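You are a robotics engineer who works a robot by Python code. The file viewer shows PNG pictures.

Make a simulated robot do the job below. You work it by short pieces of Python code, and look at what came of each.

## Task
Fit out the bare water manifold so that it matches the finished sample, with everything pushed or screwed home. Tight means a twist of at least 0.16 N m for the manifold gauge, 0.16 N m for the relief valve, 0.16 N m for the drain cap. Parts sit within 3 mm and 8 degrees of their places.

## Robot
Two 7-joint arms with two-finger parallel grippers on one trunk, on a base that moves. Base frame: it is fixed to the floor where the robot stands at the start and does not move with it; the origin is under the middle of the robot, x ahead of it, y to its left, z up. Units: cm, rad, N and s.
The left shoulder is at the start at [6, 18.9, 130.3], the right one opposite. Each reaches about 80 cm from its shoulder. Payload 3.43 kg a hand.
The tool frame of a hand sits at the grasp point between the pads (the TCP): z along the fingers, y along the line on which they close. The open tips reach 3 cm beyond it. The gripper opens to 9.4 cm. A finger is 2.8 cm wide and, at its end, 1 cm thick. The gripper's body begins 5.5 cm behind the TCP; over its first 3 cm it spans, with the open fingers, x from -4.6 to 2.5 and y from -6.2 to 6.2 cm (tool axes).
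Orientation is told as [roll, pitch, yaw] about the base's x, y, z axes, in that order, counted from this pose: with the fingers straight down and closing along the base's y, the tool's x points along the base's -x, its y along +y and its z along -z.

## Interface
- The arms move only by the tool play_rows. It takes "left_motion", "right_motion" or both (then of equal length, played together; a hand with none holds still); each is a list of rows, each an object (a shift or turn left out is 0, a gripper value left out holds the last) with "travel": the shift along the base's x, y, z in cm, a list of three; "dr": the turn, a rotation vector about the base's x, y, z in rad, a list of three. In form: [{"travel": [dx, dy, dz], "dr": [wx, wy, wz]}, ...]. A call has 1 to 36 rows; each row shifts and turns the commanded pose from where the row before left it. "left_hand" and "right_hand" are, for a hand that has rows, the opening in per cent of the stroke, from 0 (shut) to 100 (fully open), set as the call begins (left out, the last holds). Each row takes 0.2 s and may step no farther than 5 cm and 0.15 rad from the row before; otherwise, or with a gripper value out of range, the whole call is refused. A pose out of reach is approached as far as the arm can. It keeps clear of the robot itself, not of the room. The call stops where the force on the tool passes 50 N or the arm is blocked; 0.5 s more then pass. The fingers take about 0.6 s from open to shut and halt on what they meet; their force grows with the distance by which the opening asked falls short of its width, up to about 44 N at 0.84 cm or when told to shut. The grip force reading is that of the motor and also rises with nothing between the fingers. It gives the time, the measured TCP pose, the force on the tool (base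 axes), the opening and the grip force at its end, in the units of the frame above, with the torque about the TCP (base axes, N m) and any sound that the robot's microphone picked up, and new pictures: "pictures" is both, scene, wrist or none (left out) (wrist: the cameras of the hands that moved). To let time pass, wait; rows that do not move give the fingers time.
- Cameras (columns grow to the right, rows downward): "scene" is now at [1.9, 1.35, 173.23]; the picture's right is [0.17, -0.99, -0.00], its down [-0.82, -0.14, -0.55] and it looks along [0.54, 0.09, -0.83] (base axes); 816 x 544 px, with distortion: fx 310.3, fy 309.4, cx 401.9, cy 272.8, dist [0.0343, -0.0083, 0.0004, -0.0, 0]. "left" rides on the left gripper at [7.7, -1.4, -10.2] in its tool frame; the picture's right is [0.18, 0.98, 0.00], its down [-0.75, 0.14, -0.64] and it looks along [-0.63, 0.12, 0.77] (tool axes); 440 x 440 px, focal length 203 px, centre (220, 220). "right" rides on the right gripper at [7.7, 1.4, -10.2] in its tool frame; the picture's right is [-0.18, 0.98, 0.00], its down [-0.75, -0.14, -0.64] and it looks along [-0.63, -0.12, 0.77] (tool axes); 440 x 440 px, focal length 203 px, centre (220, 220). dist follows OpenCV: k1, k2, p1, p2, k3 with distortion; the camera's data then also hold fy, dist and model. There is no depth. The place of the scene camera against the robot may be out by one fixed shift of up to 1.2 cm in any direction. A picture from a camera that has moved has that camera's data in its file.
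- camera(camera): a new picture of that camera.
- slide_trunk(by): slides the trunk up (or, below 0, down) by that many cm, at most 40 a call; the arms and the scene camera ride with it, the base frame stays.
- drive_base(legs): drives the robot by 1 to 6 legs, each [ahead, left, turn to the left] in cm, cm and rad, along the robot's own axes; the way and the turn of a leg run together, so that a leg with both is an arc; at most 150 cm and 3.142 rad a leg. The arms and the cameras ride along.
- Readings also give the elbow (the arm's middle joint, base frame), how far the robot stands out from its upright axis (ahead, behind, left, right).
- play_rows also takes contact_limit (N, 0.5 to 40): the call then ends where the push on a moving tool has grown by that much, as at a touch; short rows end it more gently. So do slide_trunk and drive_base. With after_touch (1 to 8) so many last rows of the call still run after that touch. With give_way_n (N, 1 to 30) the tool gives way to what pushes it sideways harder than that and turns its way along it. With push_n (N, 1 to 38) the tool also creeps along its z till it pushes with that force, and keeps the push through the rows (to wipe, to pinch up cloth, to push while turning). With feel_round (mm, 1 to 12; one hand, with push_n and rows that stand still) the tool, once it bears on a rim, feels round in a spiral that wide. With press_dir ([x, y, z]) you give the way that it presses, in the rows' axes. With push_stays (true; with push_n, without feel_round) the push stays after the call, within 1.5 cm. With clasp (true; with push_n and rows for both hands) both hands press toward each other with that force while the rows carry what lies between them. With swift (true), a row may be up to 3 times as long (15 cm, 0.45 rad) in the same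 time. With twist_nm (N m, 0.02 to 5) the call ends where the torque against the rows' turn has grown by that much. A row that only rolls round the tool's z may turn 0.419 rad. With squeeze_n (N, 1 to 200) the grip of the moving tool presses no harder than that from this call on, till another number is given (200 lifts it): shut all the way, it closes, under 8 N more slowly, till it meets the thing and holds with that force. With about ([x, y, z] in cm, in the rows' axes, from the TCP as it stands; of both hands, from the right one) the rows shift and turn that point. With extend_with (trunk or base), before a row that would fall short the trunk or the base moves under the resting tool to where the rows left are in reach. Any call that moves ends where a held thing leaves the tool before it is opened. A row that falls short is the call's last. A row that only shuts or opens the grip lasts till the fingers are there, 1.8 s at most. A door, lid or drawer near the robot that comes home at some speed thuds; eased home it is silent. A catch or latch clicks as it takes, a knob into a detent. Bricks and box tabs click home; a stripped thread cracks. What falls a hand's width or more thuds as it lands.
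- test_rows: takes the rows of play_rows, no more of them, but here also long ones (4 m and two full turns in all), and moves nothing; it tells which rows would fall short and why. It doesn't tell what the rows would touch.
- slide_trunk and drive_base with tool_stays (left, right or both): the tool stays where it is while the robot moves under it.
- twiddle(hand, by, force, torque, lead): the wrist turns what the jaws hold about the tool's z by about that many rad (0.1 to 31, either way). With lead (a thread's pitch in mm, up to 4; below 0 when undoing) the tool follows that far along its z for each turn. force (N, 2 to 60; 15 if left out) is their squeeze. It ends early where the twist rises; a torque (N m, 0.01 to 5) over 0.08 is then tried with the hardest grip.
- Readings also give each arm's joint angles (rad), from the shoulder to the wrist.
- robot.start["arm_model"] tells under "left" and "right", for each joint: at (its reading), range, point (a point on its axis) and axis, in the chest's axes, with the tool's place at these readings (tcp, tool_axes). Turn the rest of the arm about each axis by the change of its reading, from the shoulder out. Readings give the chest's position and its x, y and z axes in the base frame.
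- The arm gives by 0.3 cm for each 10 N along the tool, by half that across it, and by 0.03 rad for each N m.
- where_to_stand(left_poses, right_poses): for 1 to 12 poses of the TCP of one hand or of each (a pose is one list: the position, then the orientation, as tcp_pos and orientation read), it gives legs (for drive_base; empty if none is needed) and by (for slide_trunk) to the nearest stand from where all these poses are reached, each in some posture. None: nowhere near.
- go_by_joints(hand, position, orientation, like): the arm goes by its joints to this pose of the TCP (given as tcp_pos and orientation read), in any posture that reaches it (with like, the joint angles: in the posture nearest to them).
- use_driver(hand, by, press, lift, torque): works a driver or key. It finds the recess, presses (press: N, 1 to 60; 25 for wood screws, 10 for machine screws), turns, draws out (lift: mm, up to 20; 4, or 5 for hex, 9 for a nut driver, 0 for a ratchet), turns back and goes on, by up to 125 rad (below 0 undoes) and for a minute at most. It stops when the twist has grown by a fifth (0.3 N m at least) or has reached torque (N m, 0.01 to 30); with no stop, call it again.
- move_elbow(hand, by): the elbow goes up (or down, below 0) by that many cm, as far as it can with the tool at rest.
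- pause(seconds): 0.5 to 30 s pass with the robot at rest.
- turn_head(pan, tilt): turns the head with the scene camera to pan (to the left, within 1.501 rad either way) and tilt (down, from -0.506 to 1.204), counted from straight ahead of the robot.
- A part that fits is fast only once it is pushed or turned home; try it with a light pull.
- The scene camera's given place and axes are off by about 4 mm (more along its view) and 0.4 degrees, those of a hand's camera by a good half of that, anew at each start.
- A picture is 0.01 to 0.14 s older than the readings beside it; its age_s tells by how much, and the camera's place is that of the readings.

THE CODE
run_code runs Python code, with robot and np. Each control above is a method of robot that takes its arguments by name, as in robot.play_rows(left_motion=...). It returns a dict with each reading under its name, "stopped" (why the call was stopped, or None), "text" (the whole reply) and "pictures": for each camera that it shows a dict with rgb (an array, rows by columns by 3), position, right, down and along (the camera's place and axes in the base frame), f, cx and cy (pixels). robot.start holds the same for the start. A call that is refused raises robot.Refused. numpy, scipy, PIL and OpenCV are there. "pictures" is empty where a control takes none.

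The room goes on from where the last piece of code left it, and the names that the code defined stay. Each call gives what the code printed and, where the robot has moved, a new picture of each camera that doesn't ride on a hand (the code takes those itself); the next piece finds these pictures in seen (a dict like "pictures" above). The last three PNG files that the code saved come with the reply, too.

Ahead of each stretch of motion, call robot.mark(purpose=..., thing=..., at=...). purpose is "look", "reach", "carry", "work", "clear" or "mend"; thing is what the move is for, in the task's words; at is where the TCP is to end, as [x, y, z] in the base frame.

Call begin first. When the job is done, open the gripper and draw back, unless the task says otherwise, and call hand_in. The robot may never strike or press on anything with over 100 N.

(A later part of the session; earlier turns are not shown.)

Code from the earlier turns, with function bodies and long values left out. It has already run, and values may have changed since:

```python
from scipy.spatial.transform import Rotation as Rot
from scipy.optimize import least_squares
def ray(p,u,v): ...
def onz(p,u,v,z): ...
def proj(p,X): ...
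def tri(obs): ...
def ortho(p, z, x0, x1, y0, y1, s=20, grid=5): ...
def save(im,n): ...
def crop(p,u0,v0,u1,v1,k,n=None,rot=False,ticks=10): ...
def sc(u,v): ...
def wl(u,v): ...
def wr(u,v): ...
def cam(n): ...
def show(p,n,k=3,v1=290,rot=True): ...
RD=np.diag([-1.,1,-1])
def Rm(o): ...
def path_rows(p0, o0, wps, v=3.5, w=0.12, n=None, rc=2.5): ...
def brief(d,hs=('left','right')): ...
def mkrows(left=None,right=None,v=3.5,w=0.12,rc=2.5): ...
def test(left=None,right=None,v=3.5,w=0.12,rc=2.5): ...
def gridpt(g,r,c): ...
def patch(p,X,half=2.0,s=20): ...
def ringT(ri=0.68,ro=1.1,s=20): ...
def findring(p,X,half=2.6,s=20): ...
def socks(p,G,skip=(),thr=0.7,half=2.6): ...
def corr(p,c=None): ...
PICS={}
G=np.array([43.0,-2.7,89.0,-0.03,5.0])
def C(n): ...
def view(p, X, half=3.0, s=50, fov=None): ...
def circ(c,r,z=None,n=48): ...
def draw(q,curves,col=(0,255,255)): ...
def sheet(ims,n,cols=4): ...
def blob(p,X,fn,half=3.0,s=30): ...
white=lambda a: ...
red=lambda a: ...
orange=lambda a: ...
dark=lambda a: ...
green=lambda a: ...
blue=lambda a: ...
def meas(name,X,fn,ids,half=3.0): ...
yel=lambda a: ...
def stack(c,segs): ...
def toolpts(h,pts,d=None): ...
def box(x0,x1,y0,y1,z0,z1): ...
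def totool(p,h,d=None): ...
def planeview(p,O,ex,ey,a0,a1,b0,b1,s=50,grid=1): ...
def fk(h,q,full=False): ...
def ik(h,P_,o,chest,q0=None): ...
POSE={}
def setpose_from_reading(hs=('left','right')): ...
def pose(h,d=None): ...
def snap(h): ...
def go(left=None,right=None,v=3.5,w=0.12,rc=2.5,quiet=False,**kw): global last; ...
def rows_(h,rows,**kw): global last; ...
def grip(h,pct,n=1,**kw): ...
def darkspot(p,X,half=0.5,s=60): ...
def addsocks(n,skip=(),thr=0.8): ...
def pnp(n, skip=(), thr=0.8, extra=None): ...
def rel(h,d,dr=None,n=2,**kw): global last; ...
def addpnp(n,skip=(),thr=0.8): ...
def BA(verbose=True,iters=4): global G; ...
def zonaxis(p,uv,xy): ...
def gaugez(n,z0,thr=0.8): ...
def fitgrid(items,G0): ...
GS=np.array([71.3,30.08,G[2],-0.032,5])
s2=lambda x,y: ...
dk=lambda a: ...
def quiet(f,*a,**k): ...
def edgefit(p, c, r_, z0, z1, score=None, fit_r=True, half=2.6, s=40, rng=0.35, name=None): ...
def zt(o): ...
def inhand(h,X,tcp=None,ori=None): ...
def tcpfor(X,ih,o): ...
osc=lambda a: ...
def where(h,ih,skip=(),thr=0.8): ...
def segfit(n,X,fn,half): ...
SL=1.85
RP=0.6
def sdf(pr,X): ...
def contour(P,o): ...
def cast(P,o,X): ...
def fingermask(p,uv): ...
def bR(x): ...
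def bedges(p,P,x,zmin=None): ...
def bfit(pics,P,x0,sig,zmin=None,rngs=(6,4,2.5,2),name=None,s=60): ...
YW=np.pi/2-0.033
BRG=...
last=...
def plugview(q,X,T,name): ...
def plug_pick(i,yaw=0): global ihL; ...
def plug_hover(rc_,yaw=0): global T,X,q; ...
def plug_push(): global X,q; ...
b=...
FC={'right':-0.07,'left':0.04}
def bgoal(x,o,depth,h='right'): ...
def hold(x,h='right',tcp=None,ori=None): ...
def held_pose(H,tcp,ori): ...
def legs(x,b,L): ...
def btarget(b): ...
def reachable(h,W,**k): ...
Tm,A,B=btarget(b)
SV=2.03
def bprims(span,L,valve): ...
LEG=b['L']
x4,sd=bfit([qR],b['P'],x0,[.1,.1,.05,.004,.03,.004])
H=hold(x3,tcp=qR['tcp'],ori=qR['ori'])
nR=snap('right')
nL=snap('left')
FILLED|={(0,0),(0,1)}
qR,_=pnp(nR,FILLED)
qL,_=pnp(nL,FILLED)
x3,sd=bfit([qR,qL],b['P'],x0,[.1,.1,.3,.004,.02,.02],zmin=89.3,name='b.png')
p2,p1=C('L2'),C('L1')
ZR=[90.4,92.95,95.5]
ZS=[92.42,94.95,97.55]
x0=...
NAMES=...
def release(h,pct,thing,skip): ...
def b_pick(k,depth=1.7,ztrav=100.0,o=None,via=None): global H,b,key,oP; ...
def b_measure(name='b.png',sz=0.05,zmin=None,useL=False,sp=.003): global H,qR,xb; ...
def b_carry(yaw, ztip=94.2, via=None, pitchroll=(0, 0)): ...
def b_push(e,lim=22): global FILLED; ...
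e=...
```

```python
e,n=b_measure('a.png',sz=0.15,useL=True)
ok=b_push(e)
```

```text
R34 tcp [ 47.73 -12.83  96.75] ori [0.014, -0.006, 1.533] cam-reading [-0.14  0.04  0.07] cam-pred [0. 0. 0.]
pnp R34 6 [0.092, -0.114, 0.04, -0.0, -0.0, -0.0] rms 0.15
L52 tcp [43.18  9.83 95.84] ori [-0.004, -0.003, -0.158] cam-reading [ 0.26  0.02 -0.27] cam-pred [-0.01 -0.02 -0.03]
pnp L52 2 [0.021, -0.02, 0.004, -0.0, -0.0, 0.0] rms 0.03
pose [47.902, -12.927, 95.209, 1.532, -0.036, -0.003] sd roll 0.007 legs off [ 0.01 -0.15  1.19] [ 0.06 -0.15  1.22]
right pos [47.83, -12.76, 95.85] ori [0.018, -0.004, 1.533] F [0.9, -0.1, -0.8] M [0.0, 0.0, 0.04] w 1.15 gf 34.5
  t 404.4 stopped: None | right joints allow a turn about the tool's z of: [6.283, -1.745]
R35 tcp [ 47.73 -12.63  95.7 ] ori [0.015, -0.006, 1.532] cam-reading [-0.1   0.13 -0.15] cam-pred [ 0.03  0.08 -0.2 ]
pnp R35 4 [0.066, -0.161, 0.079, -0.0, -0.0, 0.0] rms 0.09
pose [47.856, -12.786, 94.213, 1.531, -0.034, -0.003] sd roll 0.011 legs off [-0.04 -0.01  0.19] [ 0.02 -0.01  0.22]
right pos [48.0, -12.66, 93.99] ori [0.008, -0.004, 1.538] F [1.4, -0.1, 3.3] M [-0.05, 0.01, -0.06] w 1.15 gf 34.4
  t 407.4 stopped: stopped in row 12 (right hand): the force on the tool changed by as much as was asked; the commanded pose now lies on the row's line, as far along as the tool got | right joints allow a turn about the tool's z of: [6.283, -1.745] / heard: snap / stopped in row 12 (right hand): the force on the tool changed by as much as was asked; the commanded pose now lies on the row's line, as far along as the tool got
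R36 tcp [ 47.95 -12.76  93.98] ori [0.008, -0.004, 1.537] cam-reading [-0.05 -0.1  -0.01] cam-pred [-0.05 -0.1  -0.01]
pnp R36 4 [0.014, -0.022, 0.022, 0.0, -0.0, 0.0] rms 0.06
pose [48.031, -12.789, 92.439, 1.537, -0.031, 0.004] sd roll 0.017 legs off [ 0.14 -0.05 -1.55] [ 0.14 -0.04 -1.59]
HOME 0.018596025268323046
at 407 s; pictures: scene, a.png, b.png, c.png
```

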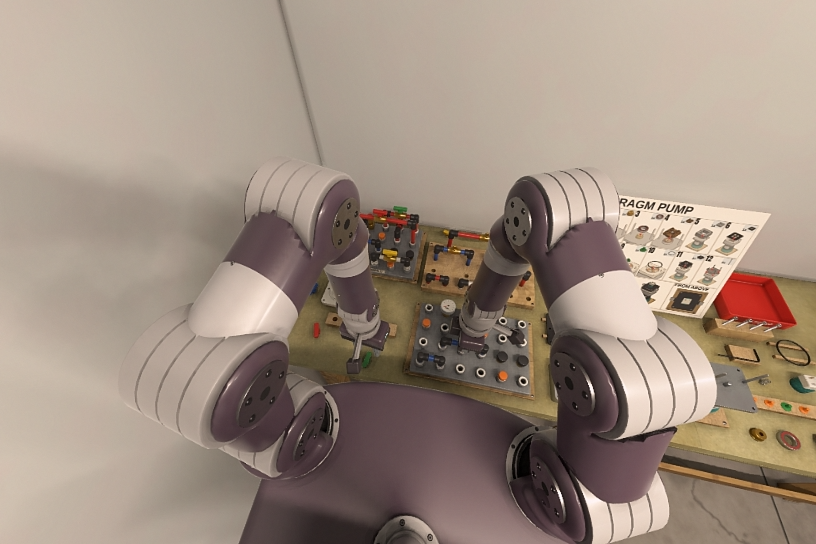

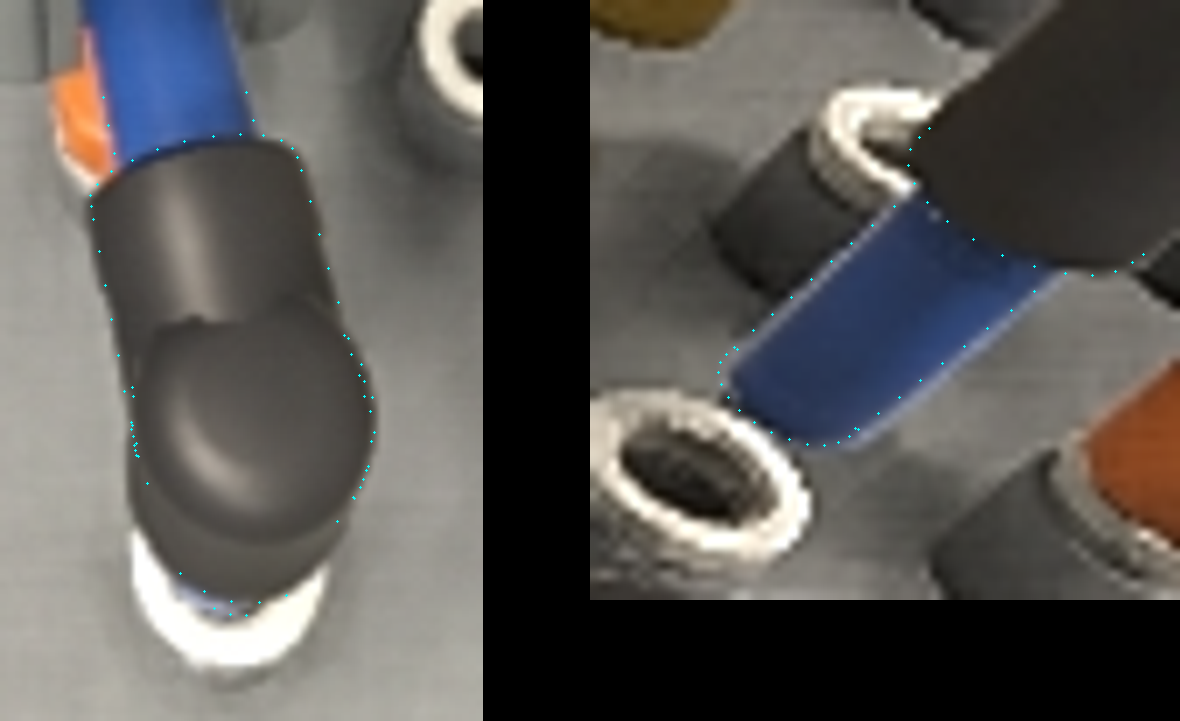

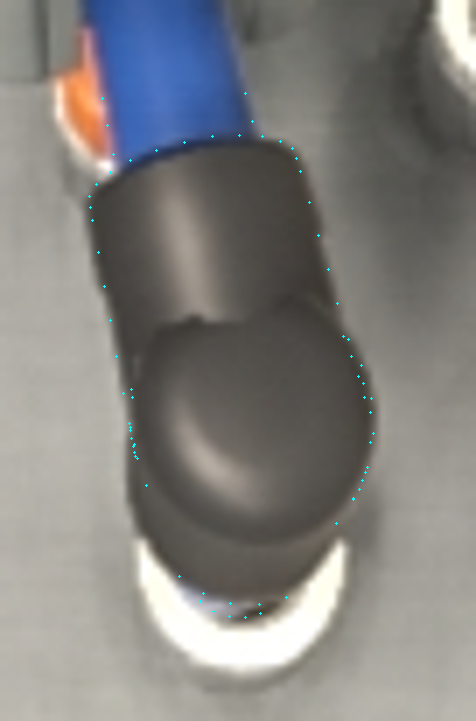

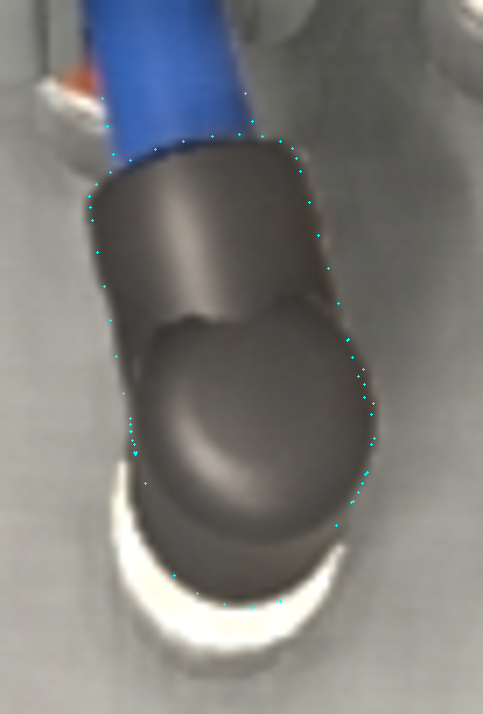

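```python
import re as _re
_bfit=bfit
def bfit(pics,P,x0,sig,**k):
    sig=list(sig);sig[4]=min(sig[4],0.007);return _bfit(pics,P,x0,sig,**k)
for bb in BRG.values(): bb['pose'][4:]=0
release('right',36,NAMES['bp'],FILLED)
if b_pick('rs',ztrav=99): e=b_carry(G[3])
```

```text
right pos [48.01, -12.66, 94.02] ori [0.01, -0.002, 1.538] F [0.8, -1.1, -0.7] M [-0.01, -0.01, 0.02] w 3.41 gf 0.1
  t 408.3 stopped: None | right joints allow a turn about the tool's z of: [6.283, -1.745]
R37 tcp [ 47.96 -12.77  94.02] ori [0.009, -0.004, 1.538] cam-reading [-0.05 -0.11 -0.  ] cam-pred [ 0.01 -0.    0.04]
right pos [67.37, -4.41, 94.75] ori [0.004, 0.004, 1.539] F [0.0, 0.5, -0.7] M [0.0, -0.04, 0.04] w 3.41 gf 0.1
  t 410.9 stopped: None | right joints allow a turn about the tool's z of: [4.014, -1.745]
R38 tcp [67.4 -4.2 94.7] ori [0.004, 0.005, 1.54] cam-reading [ 0.03  0.21 -0.05] cam-pred [-0.25  0.24 -0.2 ]
[67.649, -4.222, 90.284, 1.536, -0.001, -0.001]
right pos [67.66, -4.37, 92.05] ori [0.004, 0.004, 1.539] F [0.1, 0.5, -0.6] M [0.01, -0.01, 0.01] w 3.41 gf 0.1
  t 412.0 stopped: None | right joints allow a turn about the tool's z of: [4.014, -1.745]
R39 tcp [67.56 -4.22 91.99] ori [0.003, 0.005, 1.539] cam-reading [-0.1   0.15 -0.06] cam-pred [ 0.   -0.01  0.01]
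[67.638, -4.307, 90.209, 1.533, -0.003, -0.002] in hand [ 0.07 -0.09  1.79]
right pos [67.63, -4.38, 92.11] ori [0.006, 0.004, 1.539] F [0.4, -0.1, -0.1] M [0.02, 0.03, 0.01] w 1.77 gf 43.9
  t 412.6 stopped: None | right joints allow a turn about the tool's z of: [4.014, -1.745]
R40 tcp [67.53 -4.31 92.12] ori [0.003, 0.007, 1.538] cam-reading [-0.1   0.07  0.01] cam-pred [-0.03 -0.09  0.13]
[67.608, -4.352, 90.323, 1.533, -0.005, -0.001] held [ 0.03 -0.08  1.8 ]
right pos [55.28, -22.85, 96.98] ori [0.012, 0.002, -0.035] F [-0.4, -0.9, 0.3] M [-0.01, 0.0, 0.01] w 1.77 gf 43.9
  t 417.7 stopped: None | right joints allow a turn about the tool's z of: [2.967, -2.967]
R41 tcp [ 55.24 -22.81  96.88] ori [0.011, 0.005, -0.033] cam-reading [-0.04  0.04 -0.1 ] cam-pred [-0.    0.14 -0.03]
pnp R41 5 [0.17, 0.01, 0.04, 0.0, -0.0, -0.001] rms 0.09
pose [55.38, -22.892, 95.1, -0.039, 0.003, -0.005] sd roll 0.005 legs off [0.21 0.14 1.08] [0.21 0.12 1.1 ]
at 418 s; pictures: scene, a.png, b.png, r.png
```

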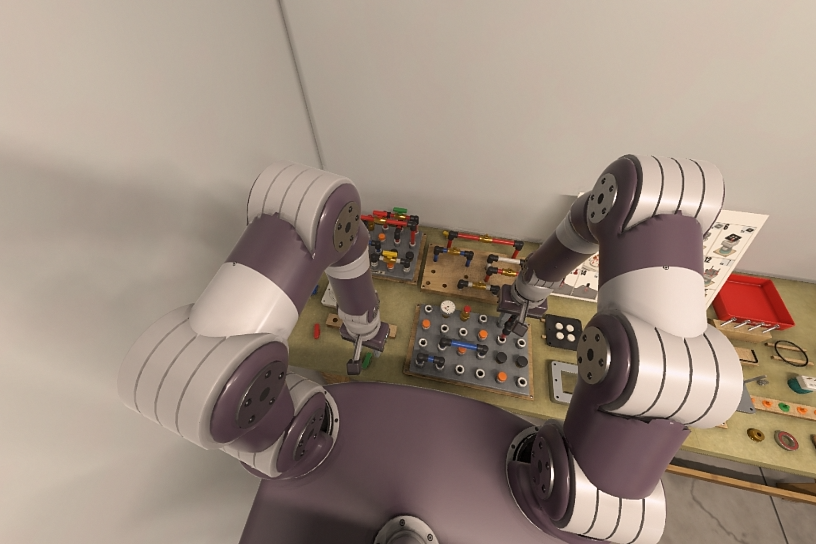

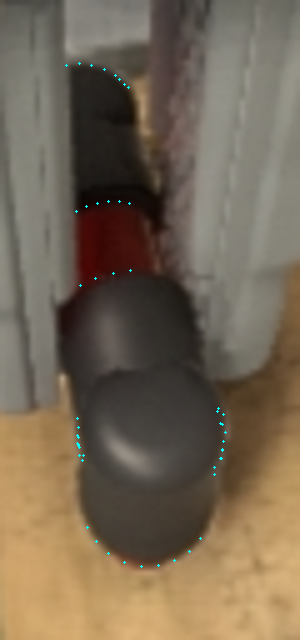

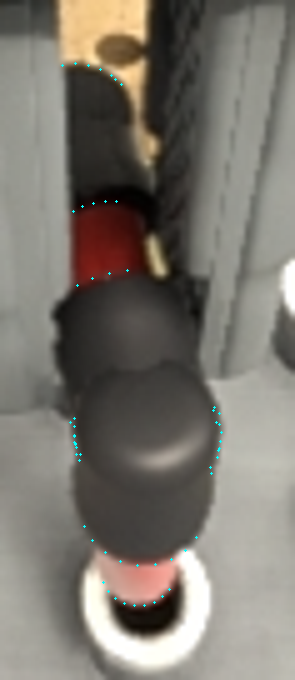

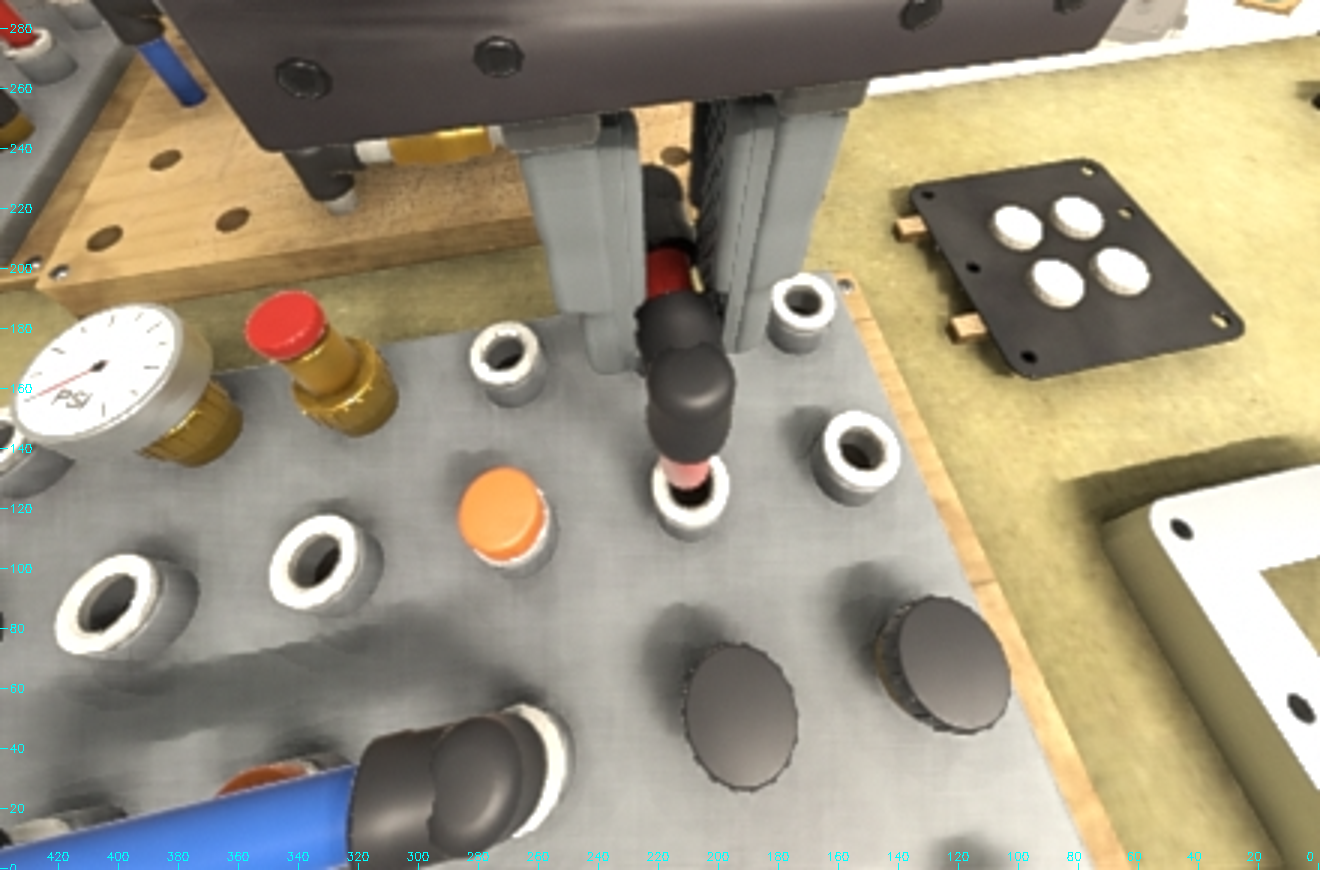

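```python
ok=b_push(e)
if ok:
    release('right',33,NAMES['rs'],FILLED)
    if b_pick('wv',ztrav=98.6): e=b_carry(np.pi/2+G[3],ztip=94.4)
```

```text
right pos [55.26, -23.16, 96.11] ori [0.012, 0.002, -0.035] F [-0.6, -0.3, -1.3] M [-0.06, 0.02, 0.02] w 1.77 gf 44.1
  t 418.3 stopped: None | right joints allow a turn about the tool's z of: [2.967, -2.967]
R42 tcp [ 55.21 -22.85  96.15] ori [0.011, 0.003, -0.034] cam-reading [-0.05  0.31  0.04] cam-pred [0.14 0.06 0.01]
pnp R42 4 [0.021, -0.093, 0.015, -0.0, -0.0, -0.0] rms 0.07
pose [55.207, -23.036, 94.334, -0.04, -0.002, -0.007] sd roll 0.005 legs off [ 0.05 -0.02  0.31] [ 0.05 -0.05  0.34]
right pos [55.1, -23.05, 94.23] ori [0.008, 0.005, -0.035] F [-1.8, 0.3, 3.1] M [0.01, -0.02, 0.01] w 1.77 gf 43.7
  t 421.4 stopped: stopped in row 13 (right hand): the force on the tool changed by as much as was asked; the commanded pose now lies on the row's line, as far along as the tool got | right joints allow a turn about the tool's z of: [2.967, -2.967] / heard: snap / stopped in row 13 (right hand): the force on the tool changed by as much as was asked; the commanded pose now lies on the row's line, as far along as the tool got
R43 tcp [ 55.15 -22.89  94.19] ori [0.004, 0.006, -0.033] cam-reading [ 0.05  0.16 -0.04] cam-pred [ 0.05  0.16 -0.04]
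pnp R43 3 [0.078, 0.017, 0.066, 0.0, -0.0, -0.001] rms 0.09
pose [55.163, -22.967, 92.45, -0.039, -0.007, -0.006] sd roll 0.006 legs off [-0.01  0.02 -1.58] [-0.01 -0.01 -1.54]
HOME 0.029627975294758357
right pos [55.28, -23.15, 94.15] ori [0.006, 0.005, -0.034] F [-0.2, -0.1, -0.1] M [0.02, -0.02, -0.01] w 3.07 gf 0.0
  t 421.9 stopped: None | right joints allow a turn about the tool's z of: [2.967, -2.967]
R44 tcp [ 55.13 -22.9   94.15] ori [0.006, 0.006, -0.034] cam-reading [-0.15  0.25 -0.  ] cam-pred [-0.02 -0.01 -0.04]
right pos [66.91, -16.44, 94.91] ori [0.007, -0.006, 1.54] F [-0.6, -0.2, -0.5] M [0.03, 0.01, -0.01] w 3.07 gf 0.0
  t 425.8 stopped: None | right joints allow a turn about the tool's z of: [4.363, -1.571]
R45 tcp [ 66.97 -16.2   94.98] ori [0.005, -0.004, 1.539] cam-reading [0.06 0.24 0.07] cam-pred [-0.29  0.12  0.11]
[67.335, -16.159, 90.312, 1.535, -0.001, 0.0]
right pos [67.29, -16.23, 91.98] ori [0.005, -0.005, 1.536] F [0.7, -0.1, 0.7] M [-0.04, 0.02, 0.0] w 3.07 gf 0.1
  t 426.7 stopped: None | right joints allow a turn about the tool's z of: [4.363, -1.571]
R46 tcp [ 67.24 -16.18  91.95] ori [0.005, -0.005, 1.539] cam-reading [-0.05  0.05 -0.03] cam-pred [ 0.02 -0.02 -0.07]
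[67.245, -16.241, 90.213, 1.533, -0.003, 0.001] in hand [ 0.07 -0.02  1.73]
right pos [67.29, -16.24, 92.01] ori [0.009, -0.007, 1.537] F [-0.3, -0.4, 0.5] M [0.01, -0.02, 0.02] w 1.95 gf 43.7
  t 427.3 stopped: None | right joints allow a turn about the tool's z of: [4.363, -1.571]
R47 tcp [ 67.22 -16.18  91.98] ori [0.005, -0.005, 1.539] cam-reading [-0.07  0.06 -0.03] cam-pred [-0.01  0.    0.03]
[67.309, -16.234, 90.212, 1.531, -0.004, 0.001] held [ 0.06 -0.1   1.76]
right pos [42.83, -22.94, 96.85] ori [0.011, -0.006, 1.549] F [0.0, -0.6, 0.8] M [0.01, -0.01, 0.02] w 1.95 gf 43.8
  t 430.6 stopped: None | right joints allow a turn about the tool's z of: [6.283, -4.189]
R48 tcp [ 42.64 -22.77  96.91] ori [0.009, -0.004, 1.548] cam-reading [-0.19  0.17  0.06] cam-pred [ 0.01 -0.23  0.04]
pnp R48 3 [-0.0, -0.162, -0.048, -0.0, 0.0, -0.0] rms 0.08
pose [42.725, -22.977, 95.066, 1.54, -0.003, 0.003] sd roll 0.007 legs off [ 0.04 -0.4   1.07] [ 0.01 -0.4   1.04]
at 431 s; pictures: scene, a.png, b.png, r.png
```

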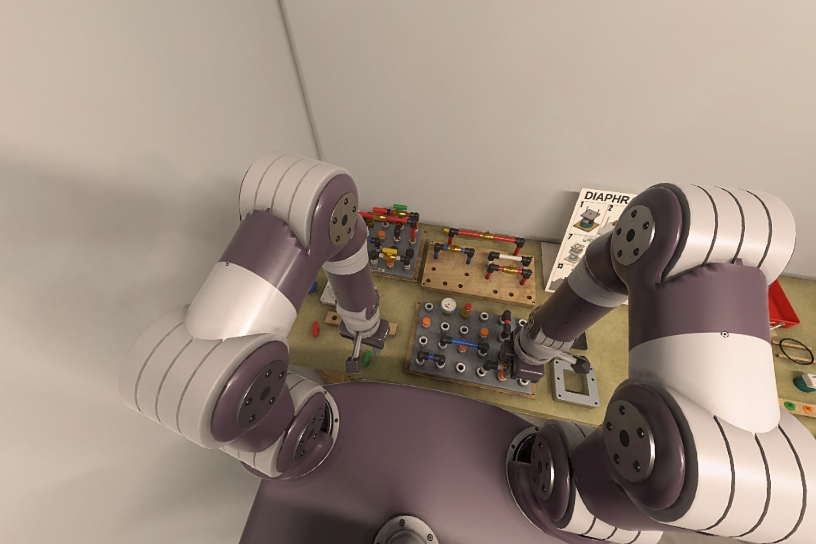

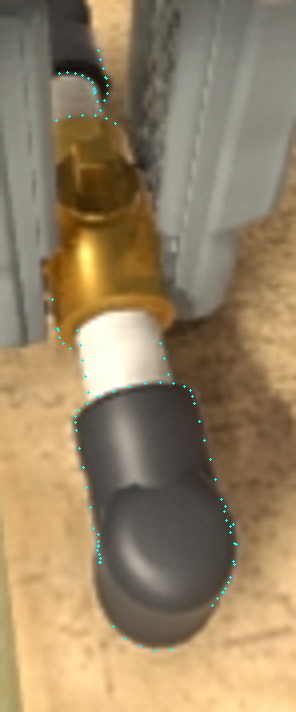

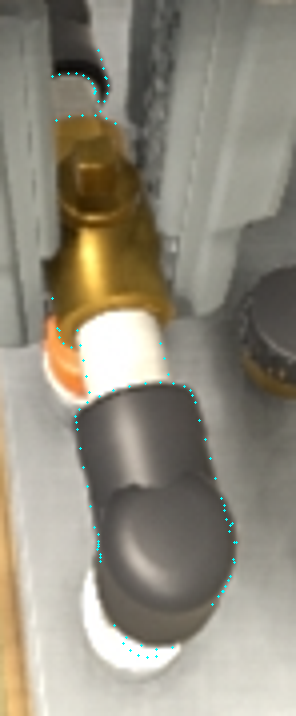

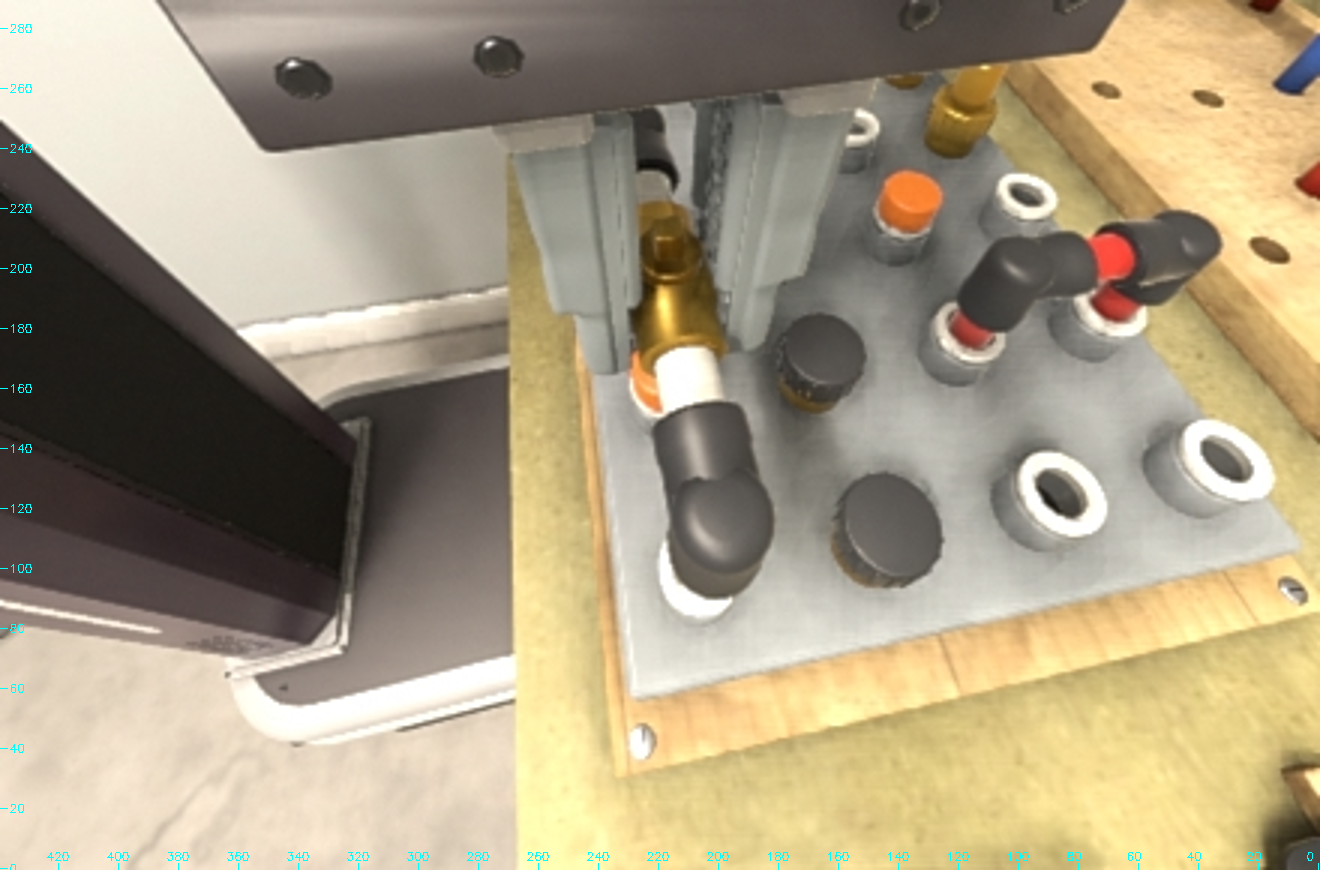

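```python
LAND={(1,4):('cap',1.26,88.3,89.45),(1,5):('cap',1.26,88.3,89.45),(0,4):('plug',1.0,89.1,90.1),(1,2):('plug',1.0,89.1,90.1),(2,0):('plug',1.0,89.1,90.1),(2,3):('plug',1.0,89.1,90.1)}
def pnp(n,skip=(),thr=0.8,extra=None):
    p=C(n);o=socks(p,G,set(skip),thr,half=2.0)
    X=[gridpt(G,a,b) for a,b,*_ in o];U=[x[2] for x in o];S_=[0.3]*len(o);names=[x[:2] for x in o]
    d0=np.mean([x[3]-gridpt(G,*x[:2]) for x in o],0) if o else np.zeros(3)
    for rc_,(kind,r_,z0,z1) in LAND.items():
        c=gridpt(G,*rc_);c[2]=(z0+z1)/2;uv=proj(p,np.vstack([circ(c,r_,z0,12),circ(c,r_,z1,12)]))
        if (c-p['position'])@p['along']<4 or uv.min()<4 or uv[:,0].max()>435 or uv[:,1].max()>238 or fingermask(p,uv).mean()>0.15: continue
        x,e=edgefit(p,c+d0,r_,z0,z1,score=osc if kind=='plug' else None,half=2.2,rng=0.3)
        if e<0.022 and abs(x[2]-r_)<0.05 and np.linalg.norm(x[:2]-(c+d0)[:2])<0.3: X.append(c);U.append(proj(p,[x[0],x[1],c[2]]));S_.append(0.5);names.append(kind)
    for Xe,uv in (extra or []): X.append(Xe);U.append(uv);S_.append(0.5);names.append('x')
    if not X: print('pnp: none');q=dict(p);return q,np.zeros(3)
    X=np.array(X);U=np.array(U);S_=np.array(S_)[:,None]
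    def mk(x):
        q=dict(p);q['position']=p['position']+x[:3];R=Rot.from_rotvec(x[3:]).as_matrix()
        for k in('right','down','along'): q[k]=R@p[k]
        return q
    s=least_squares(lambda x:np.r_[((proj(mk(x),X)-U)/S_).ravel(),x/np.array([.2,.2,.1,.0015,.0015,.002])],np.zeros(6),loss='soft_l1',f_scale=2)
    q=mk(s.x);print('pnp',n,names,np.round(s.x,3).tolist(),'res',np.round(np.linalg.norm(proj(q,X)-U,axis=1),1).tolist())
    Rr=Rot.from_rotvec(s.x[3:]).as_matrix()
    q['tcp']=q['position']+Rr@(p['tcp']-p['position']);q['ori']=Rot.from_matrix(Rr@Rm(p['ori'])).as_euler('xyz')
    return q,q['tcp']-p['tcp']
e,n=b_measure()
ok=b_push(e)
```

```text
R49 tcp [ 42.64 -22.77  96.91] ori [0.009, -0.004, 1.548] cam-reading [-0.19  0.17  0.06] cam-pred [0. 0. 0.]
pnp R49 [(2, 5), (3, 3), (3, 5), 'cap', 'cap', 'plug'] [-0.006, -0.175, -0.063, -0.001, -0.0, 0.001] res [0.2, 0.0, 0.1, 0.4, 0.2, 0.7]
pose [42.72, -22.988, 95.042, 1.54, -0.005, 0.003] sd roll 0.007 legs off [ 0.05 -0.42  1.05] [ 0.02 -0.41  1.02]
right pos [42.83, -22.61, 96.08] ori [0.011, -0.006, 1.549] F [-0.1, -0.2, -0.3] M [0.04, -0.03, -0.01] w 1.95 gf 44.0
  t 431.3 stopped: None | right joints allow a turn about the tool's z of: [6.283, -4.189]
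R50 tcp [ 42.72 -22.32  96.08] ori [0.008, -0.004, 1.549] cam-reading [-0.11  0.29 -0.  ] cam-pred [ 0.11  0.12 -0.15]
pnp R50 [(2, 5), (3, 3), (3, 5), 'cap', 'cap'] [-0.048, -0.23, 0.092, -0.0, -0.0, -0.0] res [0.3, 0.1, 0.3, 0.3, 0.2]
pose [42.773, -22.591, 94.369, 1.541, -0.005, 0.003] sd roll 0.006 legs off [ 0.11 -0.02  0.37] [ 0.07 -0.01  0.35]
right pos [42.68, -22.63, 94.3] ori [-0.001, -0.002, 1.545] F [1.4, -2.9, -0.3] M [-0.02, -0.02, -0.03] w 1.95 gf 43.6
  t 434.3 stopped: stopped in row 13 (right hand): the force on the tool changed by as much as was asked; the commanded pose now lies on the row's line, as far along as the tool got | right joints allow a turn about the tool's z of: [1.222, -4.189] / heard: snap / stopped in row 13 (right hand): the force on the tool changed by as much as was asked; the commanded pose now lies on the row's line, as far along as the tool got
R51 tcp [ 42.49 -22.5   94.32] ori [-0.003, -0.004, 1.545] cam-reading [-0.19  0.13  0.02] cam-pred [-0.19  0.13  0.02]
pnp R51 [(2, 5), (3, 3), 'cap', 'cap'] [0.082, -0.082, -0.089, -0.0, 0.0, 0.0] res [0.2, 0.1, 0.3, 0.2]
pose [42.68, -22.637, 92.437, 1.536, -0.015, 0.006] sd roll 0.007 legs off [ 0.04 -0.08 -1.54] [ 0.05 -0.08 -1.6 ]
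HOME 0.01736939885986999
at 434 s; pictures: scene, b.png, c.png
```

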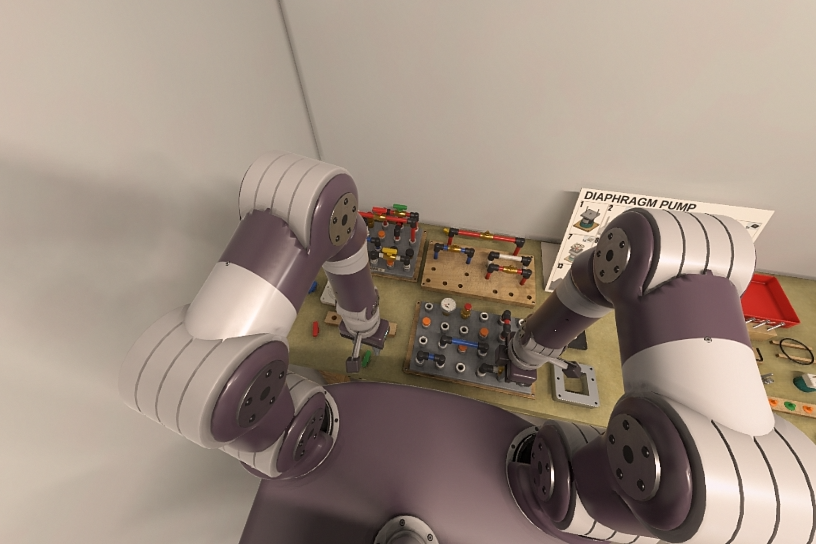

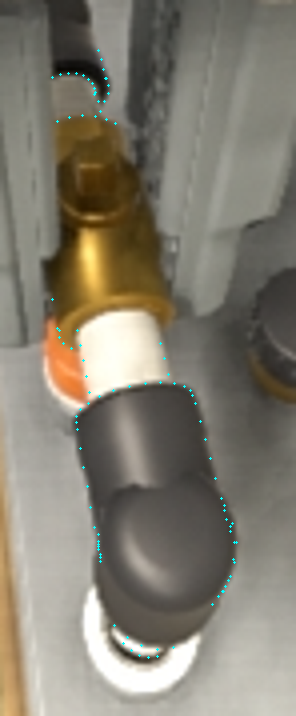

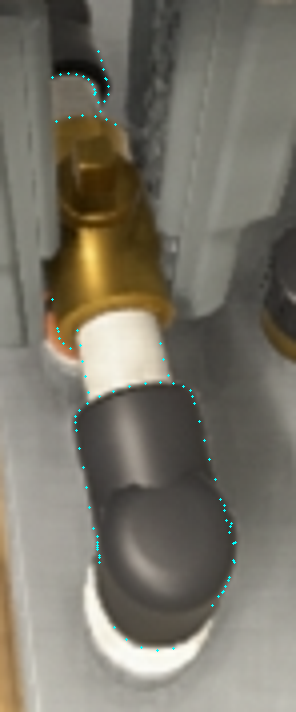

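```python
release('right',33,NAMES['wv'],FILLED)
if b_pick('rv',depth=1.95,ztrav=99.5): e=b_carry(np.pi/2+G[3],ztip=94.4)
```

```text
right pos [42.48, -22.29, 94.15] ori [0.009, -0.001, 1.545] F [-0.1, 0.9, -0.1] M [0.01, -0.03, 0.0] w 3.14 gf 0.1
  t 435.0 stopped: None | right joints allow a turn about the tool's z of: [1.222, -4.189]
R52 tcp [ 42.55 -22.29  94.25] ori [0.007, -0.003, 1.547] cam-reading [0.07 0.   0.1 ] cam-pred [ 0.06  0.22 -0.07]
right pos [71.5, -23.89, 97.53] ori [0.004, -0.001, 1.537] F [0.0, -0.2, -0.1] M [0.0, -0.01, 0.03] w 3.14 gf 0.1
  t 437.7 stopped: None | right joints allow a turn about the tool's z of: [4.538, -1.396]
R53 tcp [ 71.51 -23.62  97.52] ori [0.003, -0.003, 1.538] cam-reading [ 0.01  0.27 -0.01] cam-pred [ 0.13  0.28 -0.16]
[71.53, -23.851, 92.977, 1.535, -0.003, 0.001]
right pos [71.46, -24.03, 94.9] ori [0.004, -0.003, 1.537] F [0.1, 0.1, 0.1] M [-0.03, 0.01, 0.03] w 3.14 gf 0.1
  t 438.7 stopped: None | right joints allow a turn about the tool's z of: [4.538, -1.396]
R54 tcp [ 71.43 -24.07  94.99] ori [0.0, -0.003, 1.537] cam-reading [-0.03 -0.04  0.09] cam-pred [-0.03 -0.25  0.06]
[71.505, -23.988, 92.888, 1.536, -0.006, 0.002] in hand [-0.07 -0.07  2.1 ]
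right pos [71.44, -24.01, 94.92] ori [0.004, -0.001, 1.537] F [-0.7, 0.0, 1.5] M [0.01, 0.0, 0.0] w 1.93 gf 44.8
  t 439.5 stopped: None | right joints allow a turn about the tool's z of: [4.538, -1.396]
R55 tcp [ 71.42 -24.04  95.  ] ori [0.001, -0.003, 1.537] cam-reading [-0.02 -0.03  0.08] cam-pred [-0.02  0.03  0.02]
[71.521, -23.936, 92.864, 1.533, -0.008, 0.002] held [-0.1  -0.1   2.14]
right pos [57.61, -23.3, 99.85] ori [0.006, -0.004, 1.536] F [0.9, -0.4, -0.4] M [0.01, 0.02, -0.01] w 1.93 gf 44.0
  t 442.0 stopped: None | right joints allow a turn about the tool's z of: [4.538, -1.396]
R56 tcp [ 57.57 -23.14  99.83] ori [0.006, -0.003, 1.54] cam-reading [-0.04  0.16 -0.02] cam-pred [-0.04  0.06  0.02]
pnp R56 [(0, 2), (2, 2), (2, 5), 'cap', 'plug'] [0.083, -0.224, 0.074, -0.0, 0.0, -0.0] res [0.2, 0.1, 0.1, 0.3, 0.5]
pose [57.747, -23.247, 97.737, 1.534, -0.0, 0.005] sd roll 0.006 legs off [ 0.04 -0.19  1.19] [ 0.07 -0.19  1.14]
at 442 s; pictures: scene, a.png, b.png, r.png
```

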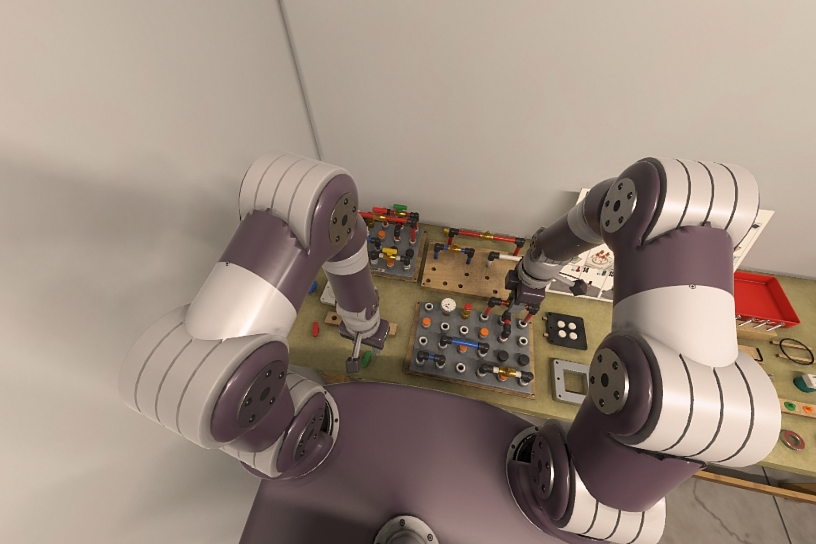

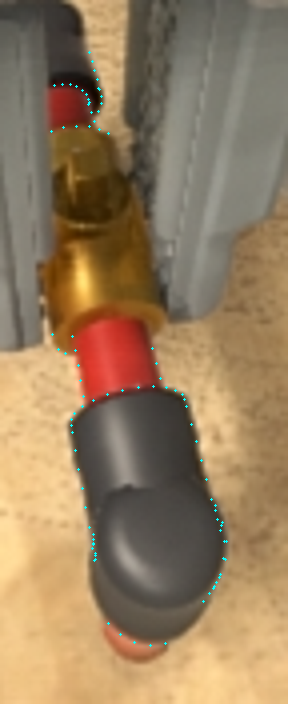

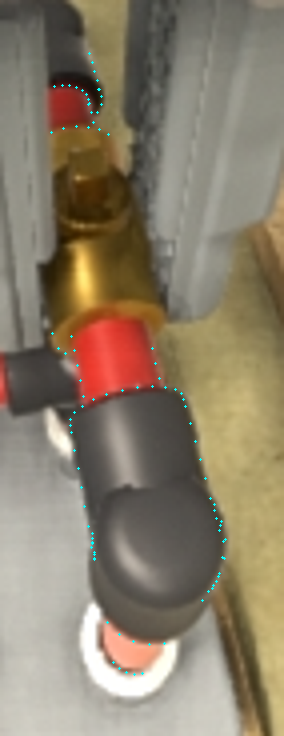

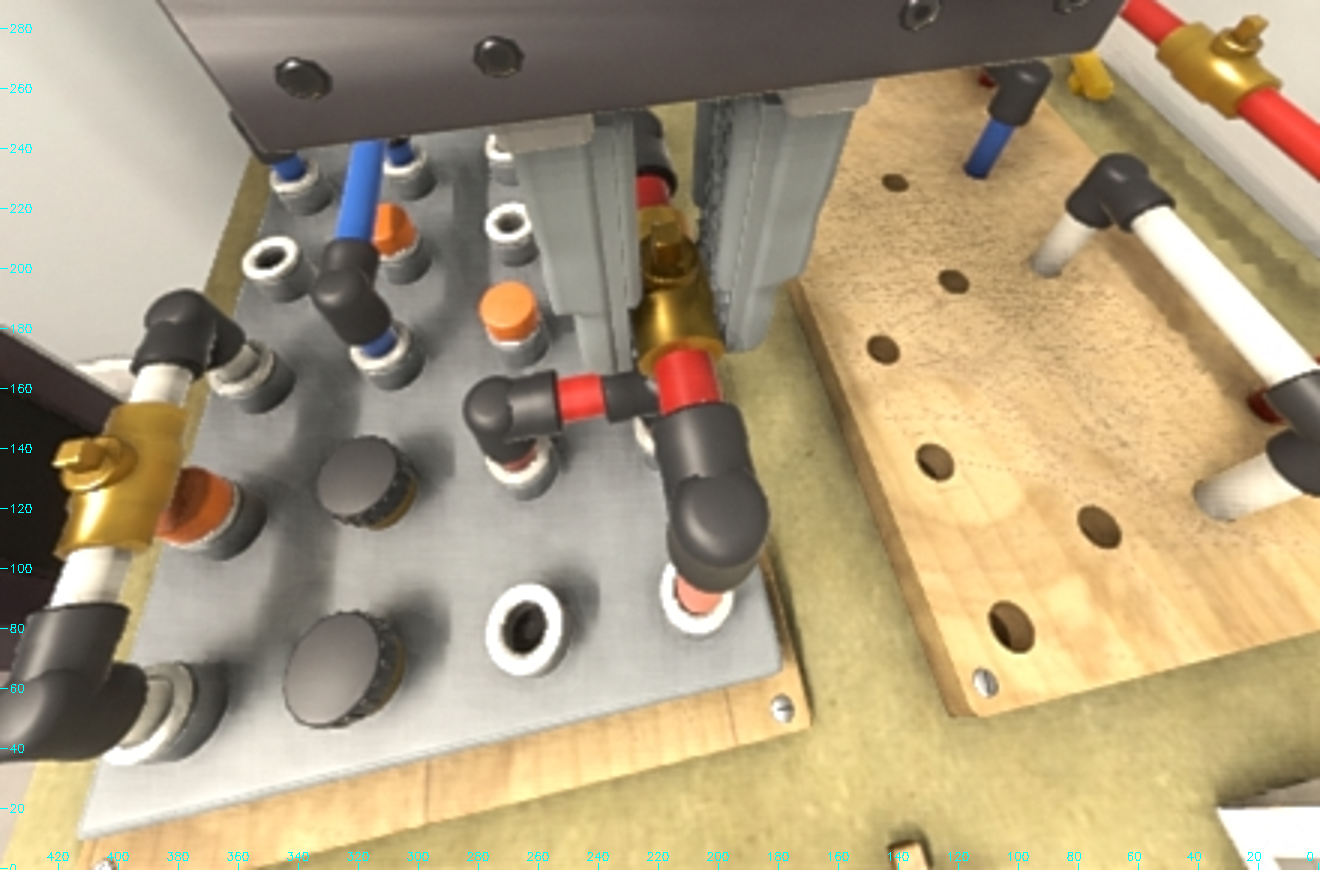

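```python
def b_carry(yaw,ztip=94.2,via=None,lift=(0,0),lift0=2.8):
    Tm,A,B=btarget(b);Rp,o0=POSE['right']
    xnow=held_pose(H,Rp,o0)
    o=Rot.from_matrix(Rm([0,0,yaw])@H[1].T@RD).as_euler('xyz')
    hov=tcpfor(Tm+[0,0,1.1+b['L']],H[0],o);zt_=ztip+b['L']+(Rp[2]-xnow[2])
    W=[([Rp[0],Rp[1],Rp[2]+lift0+0.8],None),([Rp[0]+lift[0],Rp[1]+lift[1],zt_],None)]+[([v_[0],v_[1],zt_],o) for v_ in (via or [])]+[([hov[0],hov[1],max(zt_,hov[2]+1)],o),(hov,None)]
    if not reachable('right',W+[(hov-[0,0,3.0],None)],rc=1.8): return False
    robot.mark(purpose='carry',thing=NAMES[key],at=(hov-[0,0,2.7]).tolist())
    go(right=W,v=3.3,rc=1.8,w=0.135)
    e,n=b_measure();show(PICS[n],'r.png');return e
ok=b_push(e)
if ok:
    release('right',33,NAMES['rv'],FILLED)
    if b_pick('wp',depth=1.85,ztrav=101.3): e=b_carry(G[3],ztip=94.4,via=[(67.5,-16),(62,-12.7)],lift=(-2.5,1))
```

```text
right pos [57.78, -23.07, 99.05] ori [0.006, -0.004, 1.536] F [-0.2, 0.2, -0.8] M [-0.03, -0.01, -0.01] w 1.93 gf 43.9
  t 442.8 stopped: None | right joints allow a turn about the tool's z of: [4.538, -1.396]
R57 tcp [ 57.66 -22.92  99.  ] ori [0.006, -0.004, 1.537] cam-reading [-0.12  0.15 -0.05] cam-pred [ 0.13  0.07 -0.01]
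pnp R57 [(0, 2), (2, 2), (2, 5), 'cap'] [-0.013, -0.276, 0.034, -0.0, 0.0, 0.001] res [0.1, 0.1, 0.1, 0.5]
pose [57.734, -23.068, 96.851, 1.532, -0.002, 0.004] sd roll 0.006 legs off [ 0.02 -0.01  0.3 ] [ 0.08 -0.01  0.26]
right pos [57.63, -23.14, 97.25] ori [0.005, -0.002, 1.537] F [-0.3, 0.5, 2.9] M [-0.02, -0.08, 0.0] w 1.93 gf 43.5
  t 445.8 stopped: stopped in row 13 (right hand): the force on the tool changed by as much as was asked; the commanded pose now lies on the row's line, as far along as the tool got | right joints allow a turn about the tool's z of: [4.538, -1.396] / heard: snap / stopped in row 13 (right hand): the force on the tool changed by as much as was asked; the commanded pose now lies on the row's line, as far along as the tool got
R58 tcp [ 57.58 -22.99  97.07] ori [0.002, -0.002, 1.538] cam-reading [-0.05  0.15 -0.18] cam-pred [-0.05  0.15 -0.18]
pnp R58 [(0, 2), (2, 2), (2, 5)] [0.044, -0.238, 0.107, 0.0, 0.0, 0.0] res [0.1, 0.1, 0.1]
pose [57.718, -23.096, 94.966, 1.533, -0.007, 0.005] sd roll 0.007 legs off [ 0.05 -0.04 -1.58] [ 0.1  -0.04 -1.63]
HOME 0.015943956676565563
right pos [57.58, -23.11, 96.98] ori [0.015, 0.0, 1.537] F [0.4, -0.4, -0.2] M [0.0, -0.01, 0.02] w 3.14 gf 0.1
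  t 446.4 stopped: None | right joints allow a turn about the tool's z of: [4.538, -1.396]
R59 tcp [ 57.43 -23.06  97.05] ori [0.014, -0.001, 1.539] cam-reading [-0.15  0.05  0.07] cam-pred [-0.15 -0.07 -0.03]
right pos [75.94, -24.08, 97.57] ori [-0.002, -0.007, 1.538] F [0.7, 0.8, 0.5] M [-0.03, -0.01, -0.02] w 3.14 gf 0.0
  t 448.6 stopped: None | right joints allow a turn about the tool's z of: [4.538, -1.396]
R60 tcp [ 75.79 -23.99  97.6 ] ori [-0.004, -0.007, 1.538] cam-reading [-0.15  0.09  0.03] cam-pred [0.06 0.06 0.03]
[75.881, -24.105, 92.876, 1.536, 0.003, 0.0]
right pos [75.73, -24.14, 94.59] ori [-0.004, -0.007, 1.538] F [0.6, -1.0, -0.1] M [-0.04, -0.01, -0.01] w 3.14 gf 0.1
  t 449.6 stopped: None | right joints allow a turn about the tool's z of: [4.538, -1.396]
R61 tcp [ 75.82 -23.94  94.63] ori [-0.003, -0.006, 1.539] cam-reading [0.09 0.2  0.04] cam-pred [ 0.01  0.15 -0.1 ]
[76.012, -24.004, 92.781, 1.536, 0.005, 0.0] in hand [ 0.07 -0.19  1.85]
right pos [75.79, -24.04, 94.66] ori [-0.004, -0.007, 1.538] F [0.0, -0.1, 0.2] M [-0.03, -0.01, -0.01] w 3.14 gf 0.1
  t 450.0 stopped: None | right joints allow a turn about the tool's z of: [4.538, -1.396]
right pos [75.87, -24.06, 94.73] ori [-0.004, -0.007, 1.538] F [0.0, 0.5, -0.5] M [0.0, -0.03, 0.01] w 1.13 gf 36.9
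  t 450.6 stopped: None | right joints allow a turn about the tool's z of: [4.538, -1.396]
R62 tcp [ 75.84 -24.06  94.69] ori [-0.004, -0.005, 1.54] cam-reading [-0.03 -0.   -0.04] cam-pred [-0.08 -0.12  0.06]
[75.938, -24.111, 92.83, 1.537, 0.003, -0.001] held [ 0.06 -0.09  1.86]
right pos [48.1, -12.78, 99.68] ori [-0.009, -0.001, -0.026] F [-0.4, 0.6, -0.6] M [0.0, 0.03, 0.02] w 1.13 gf 37.0
  t 455.8 stopped: None | right joints allow a turn about the tool's z of: [2.443, -3.491]
R63 tcp [ 48.04 -12.62  99.65] ori [-0.009, -0.002, -0.025] cam-reading [-0.06  0.16 -0.03] cam-pred [-0.06  0.05  0.12]
pnp R63 [(1, 0), (2, 1), (2, 5), (3, 0), 'cap', 'cap', 'plug'] [0.088, 0.041, -0.025, 0.0, 0.0, -0.0] res [0.2, 0.2, 0.2, 0.2, 0.3, 0.2, 0.8]
pose [48.072, -12.685, 97.754, -0.029, -0.001, 0.001] sd roll 0.006 legs off [0.02 0.05 1.19] [0.03 0.09 1.18]
at 456 s; pictures: scene, a.png, b.png, r.png
```

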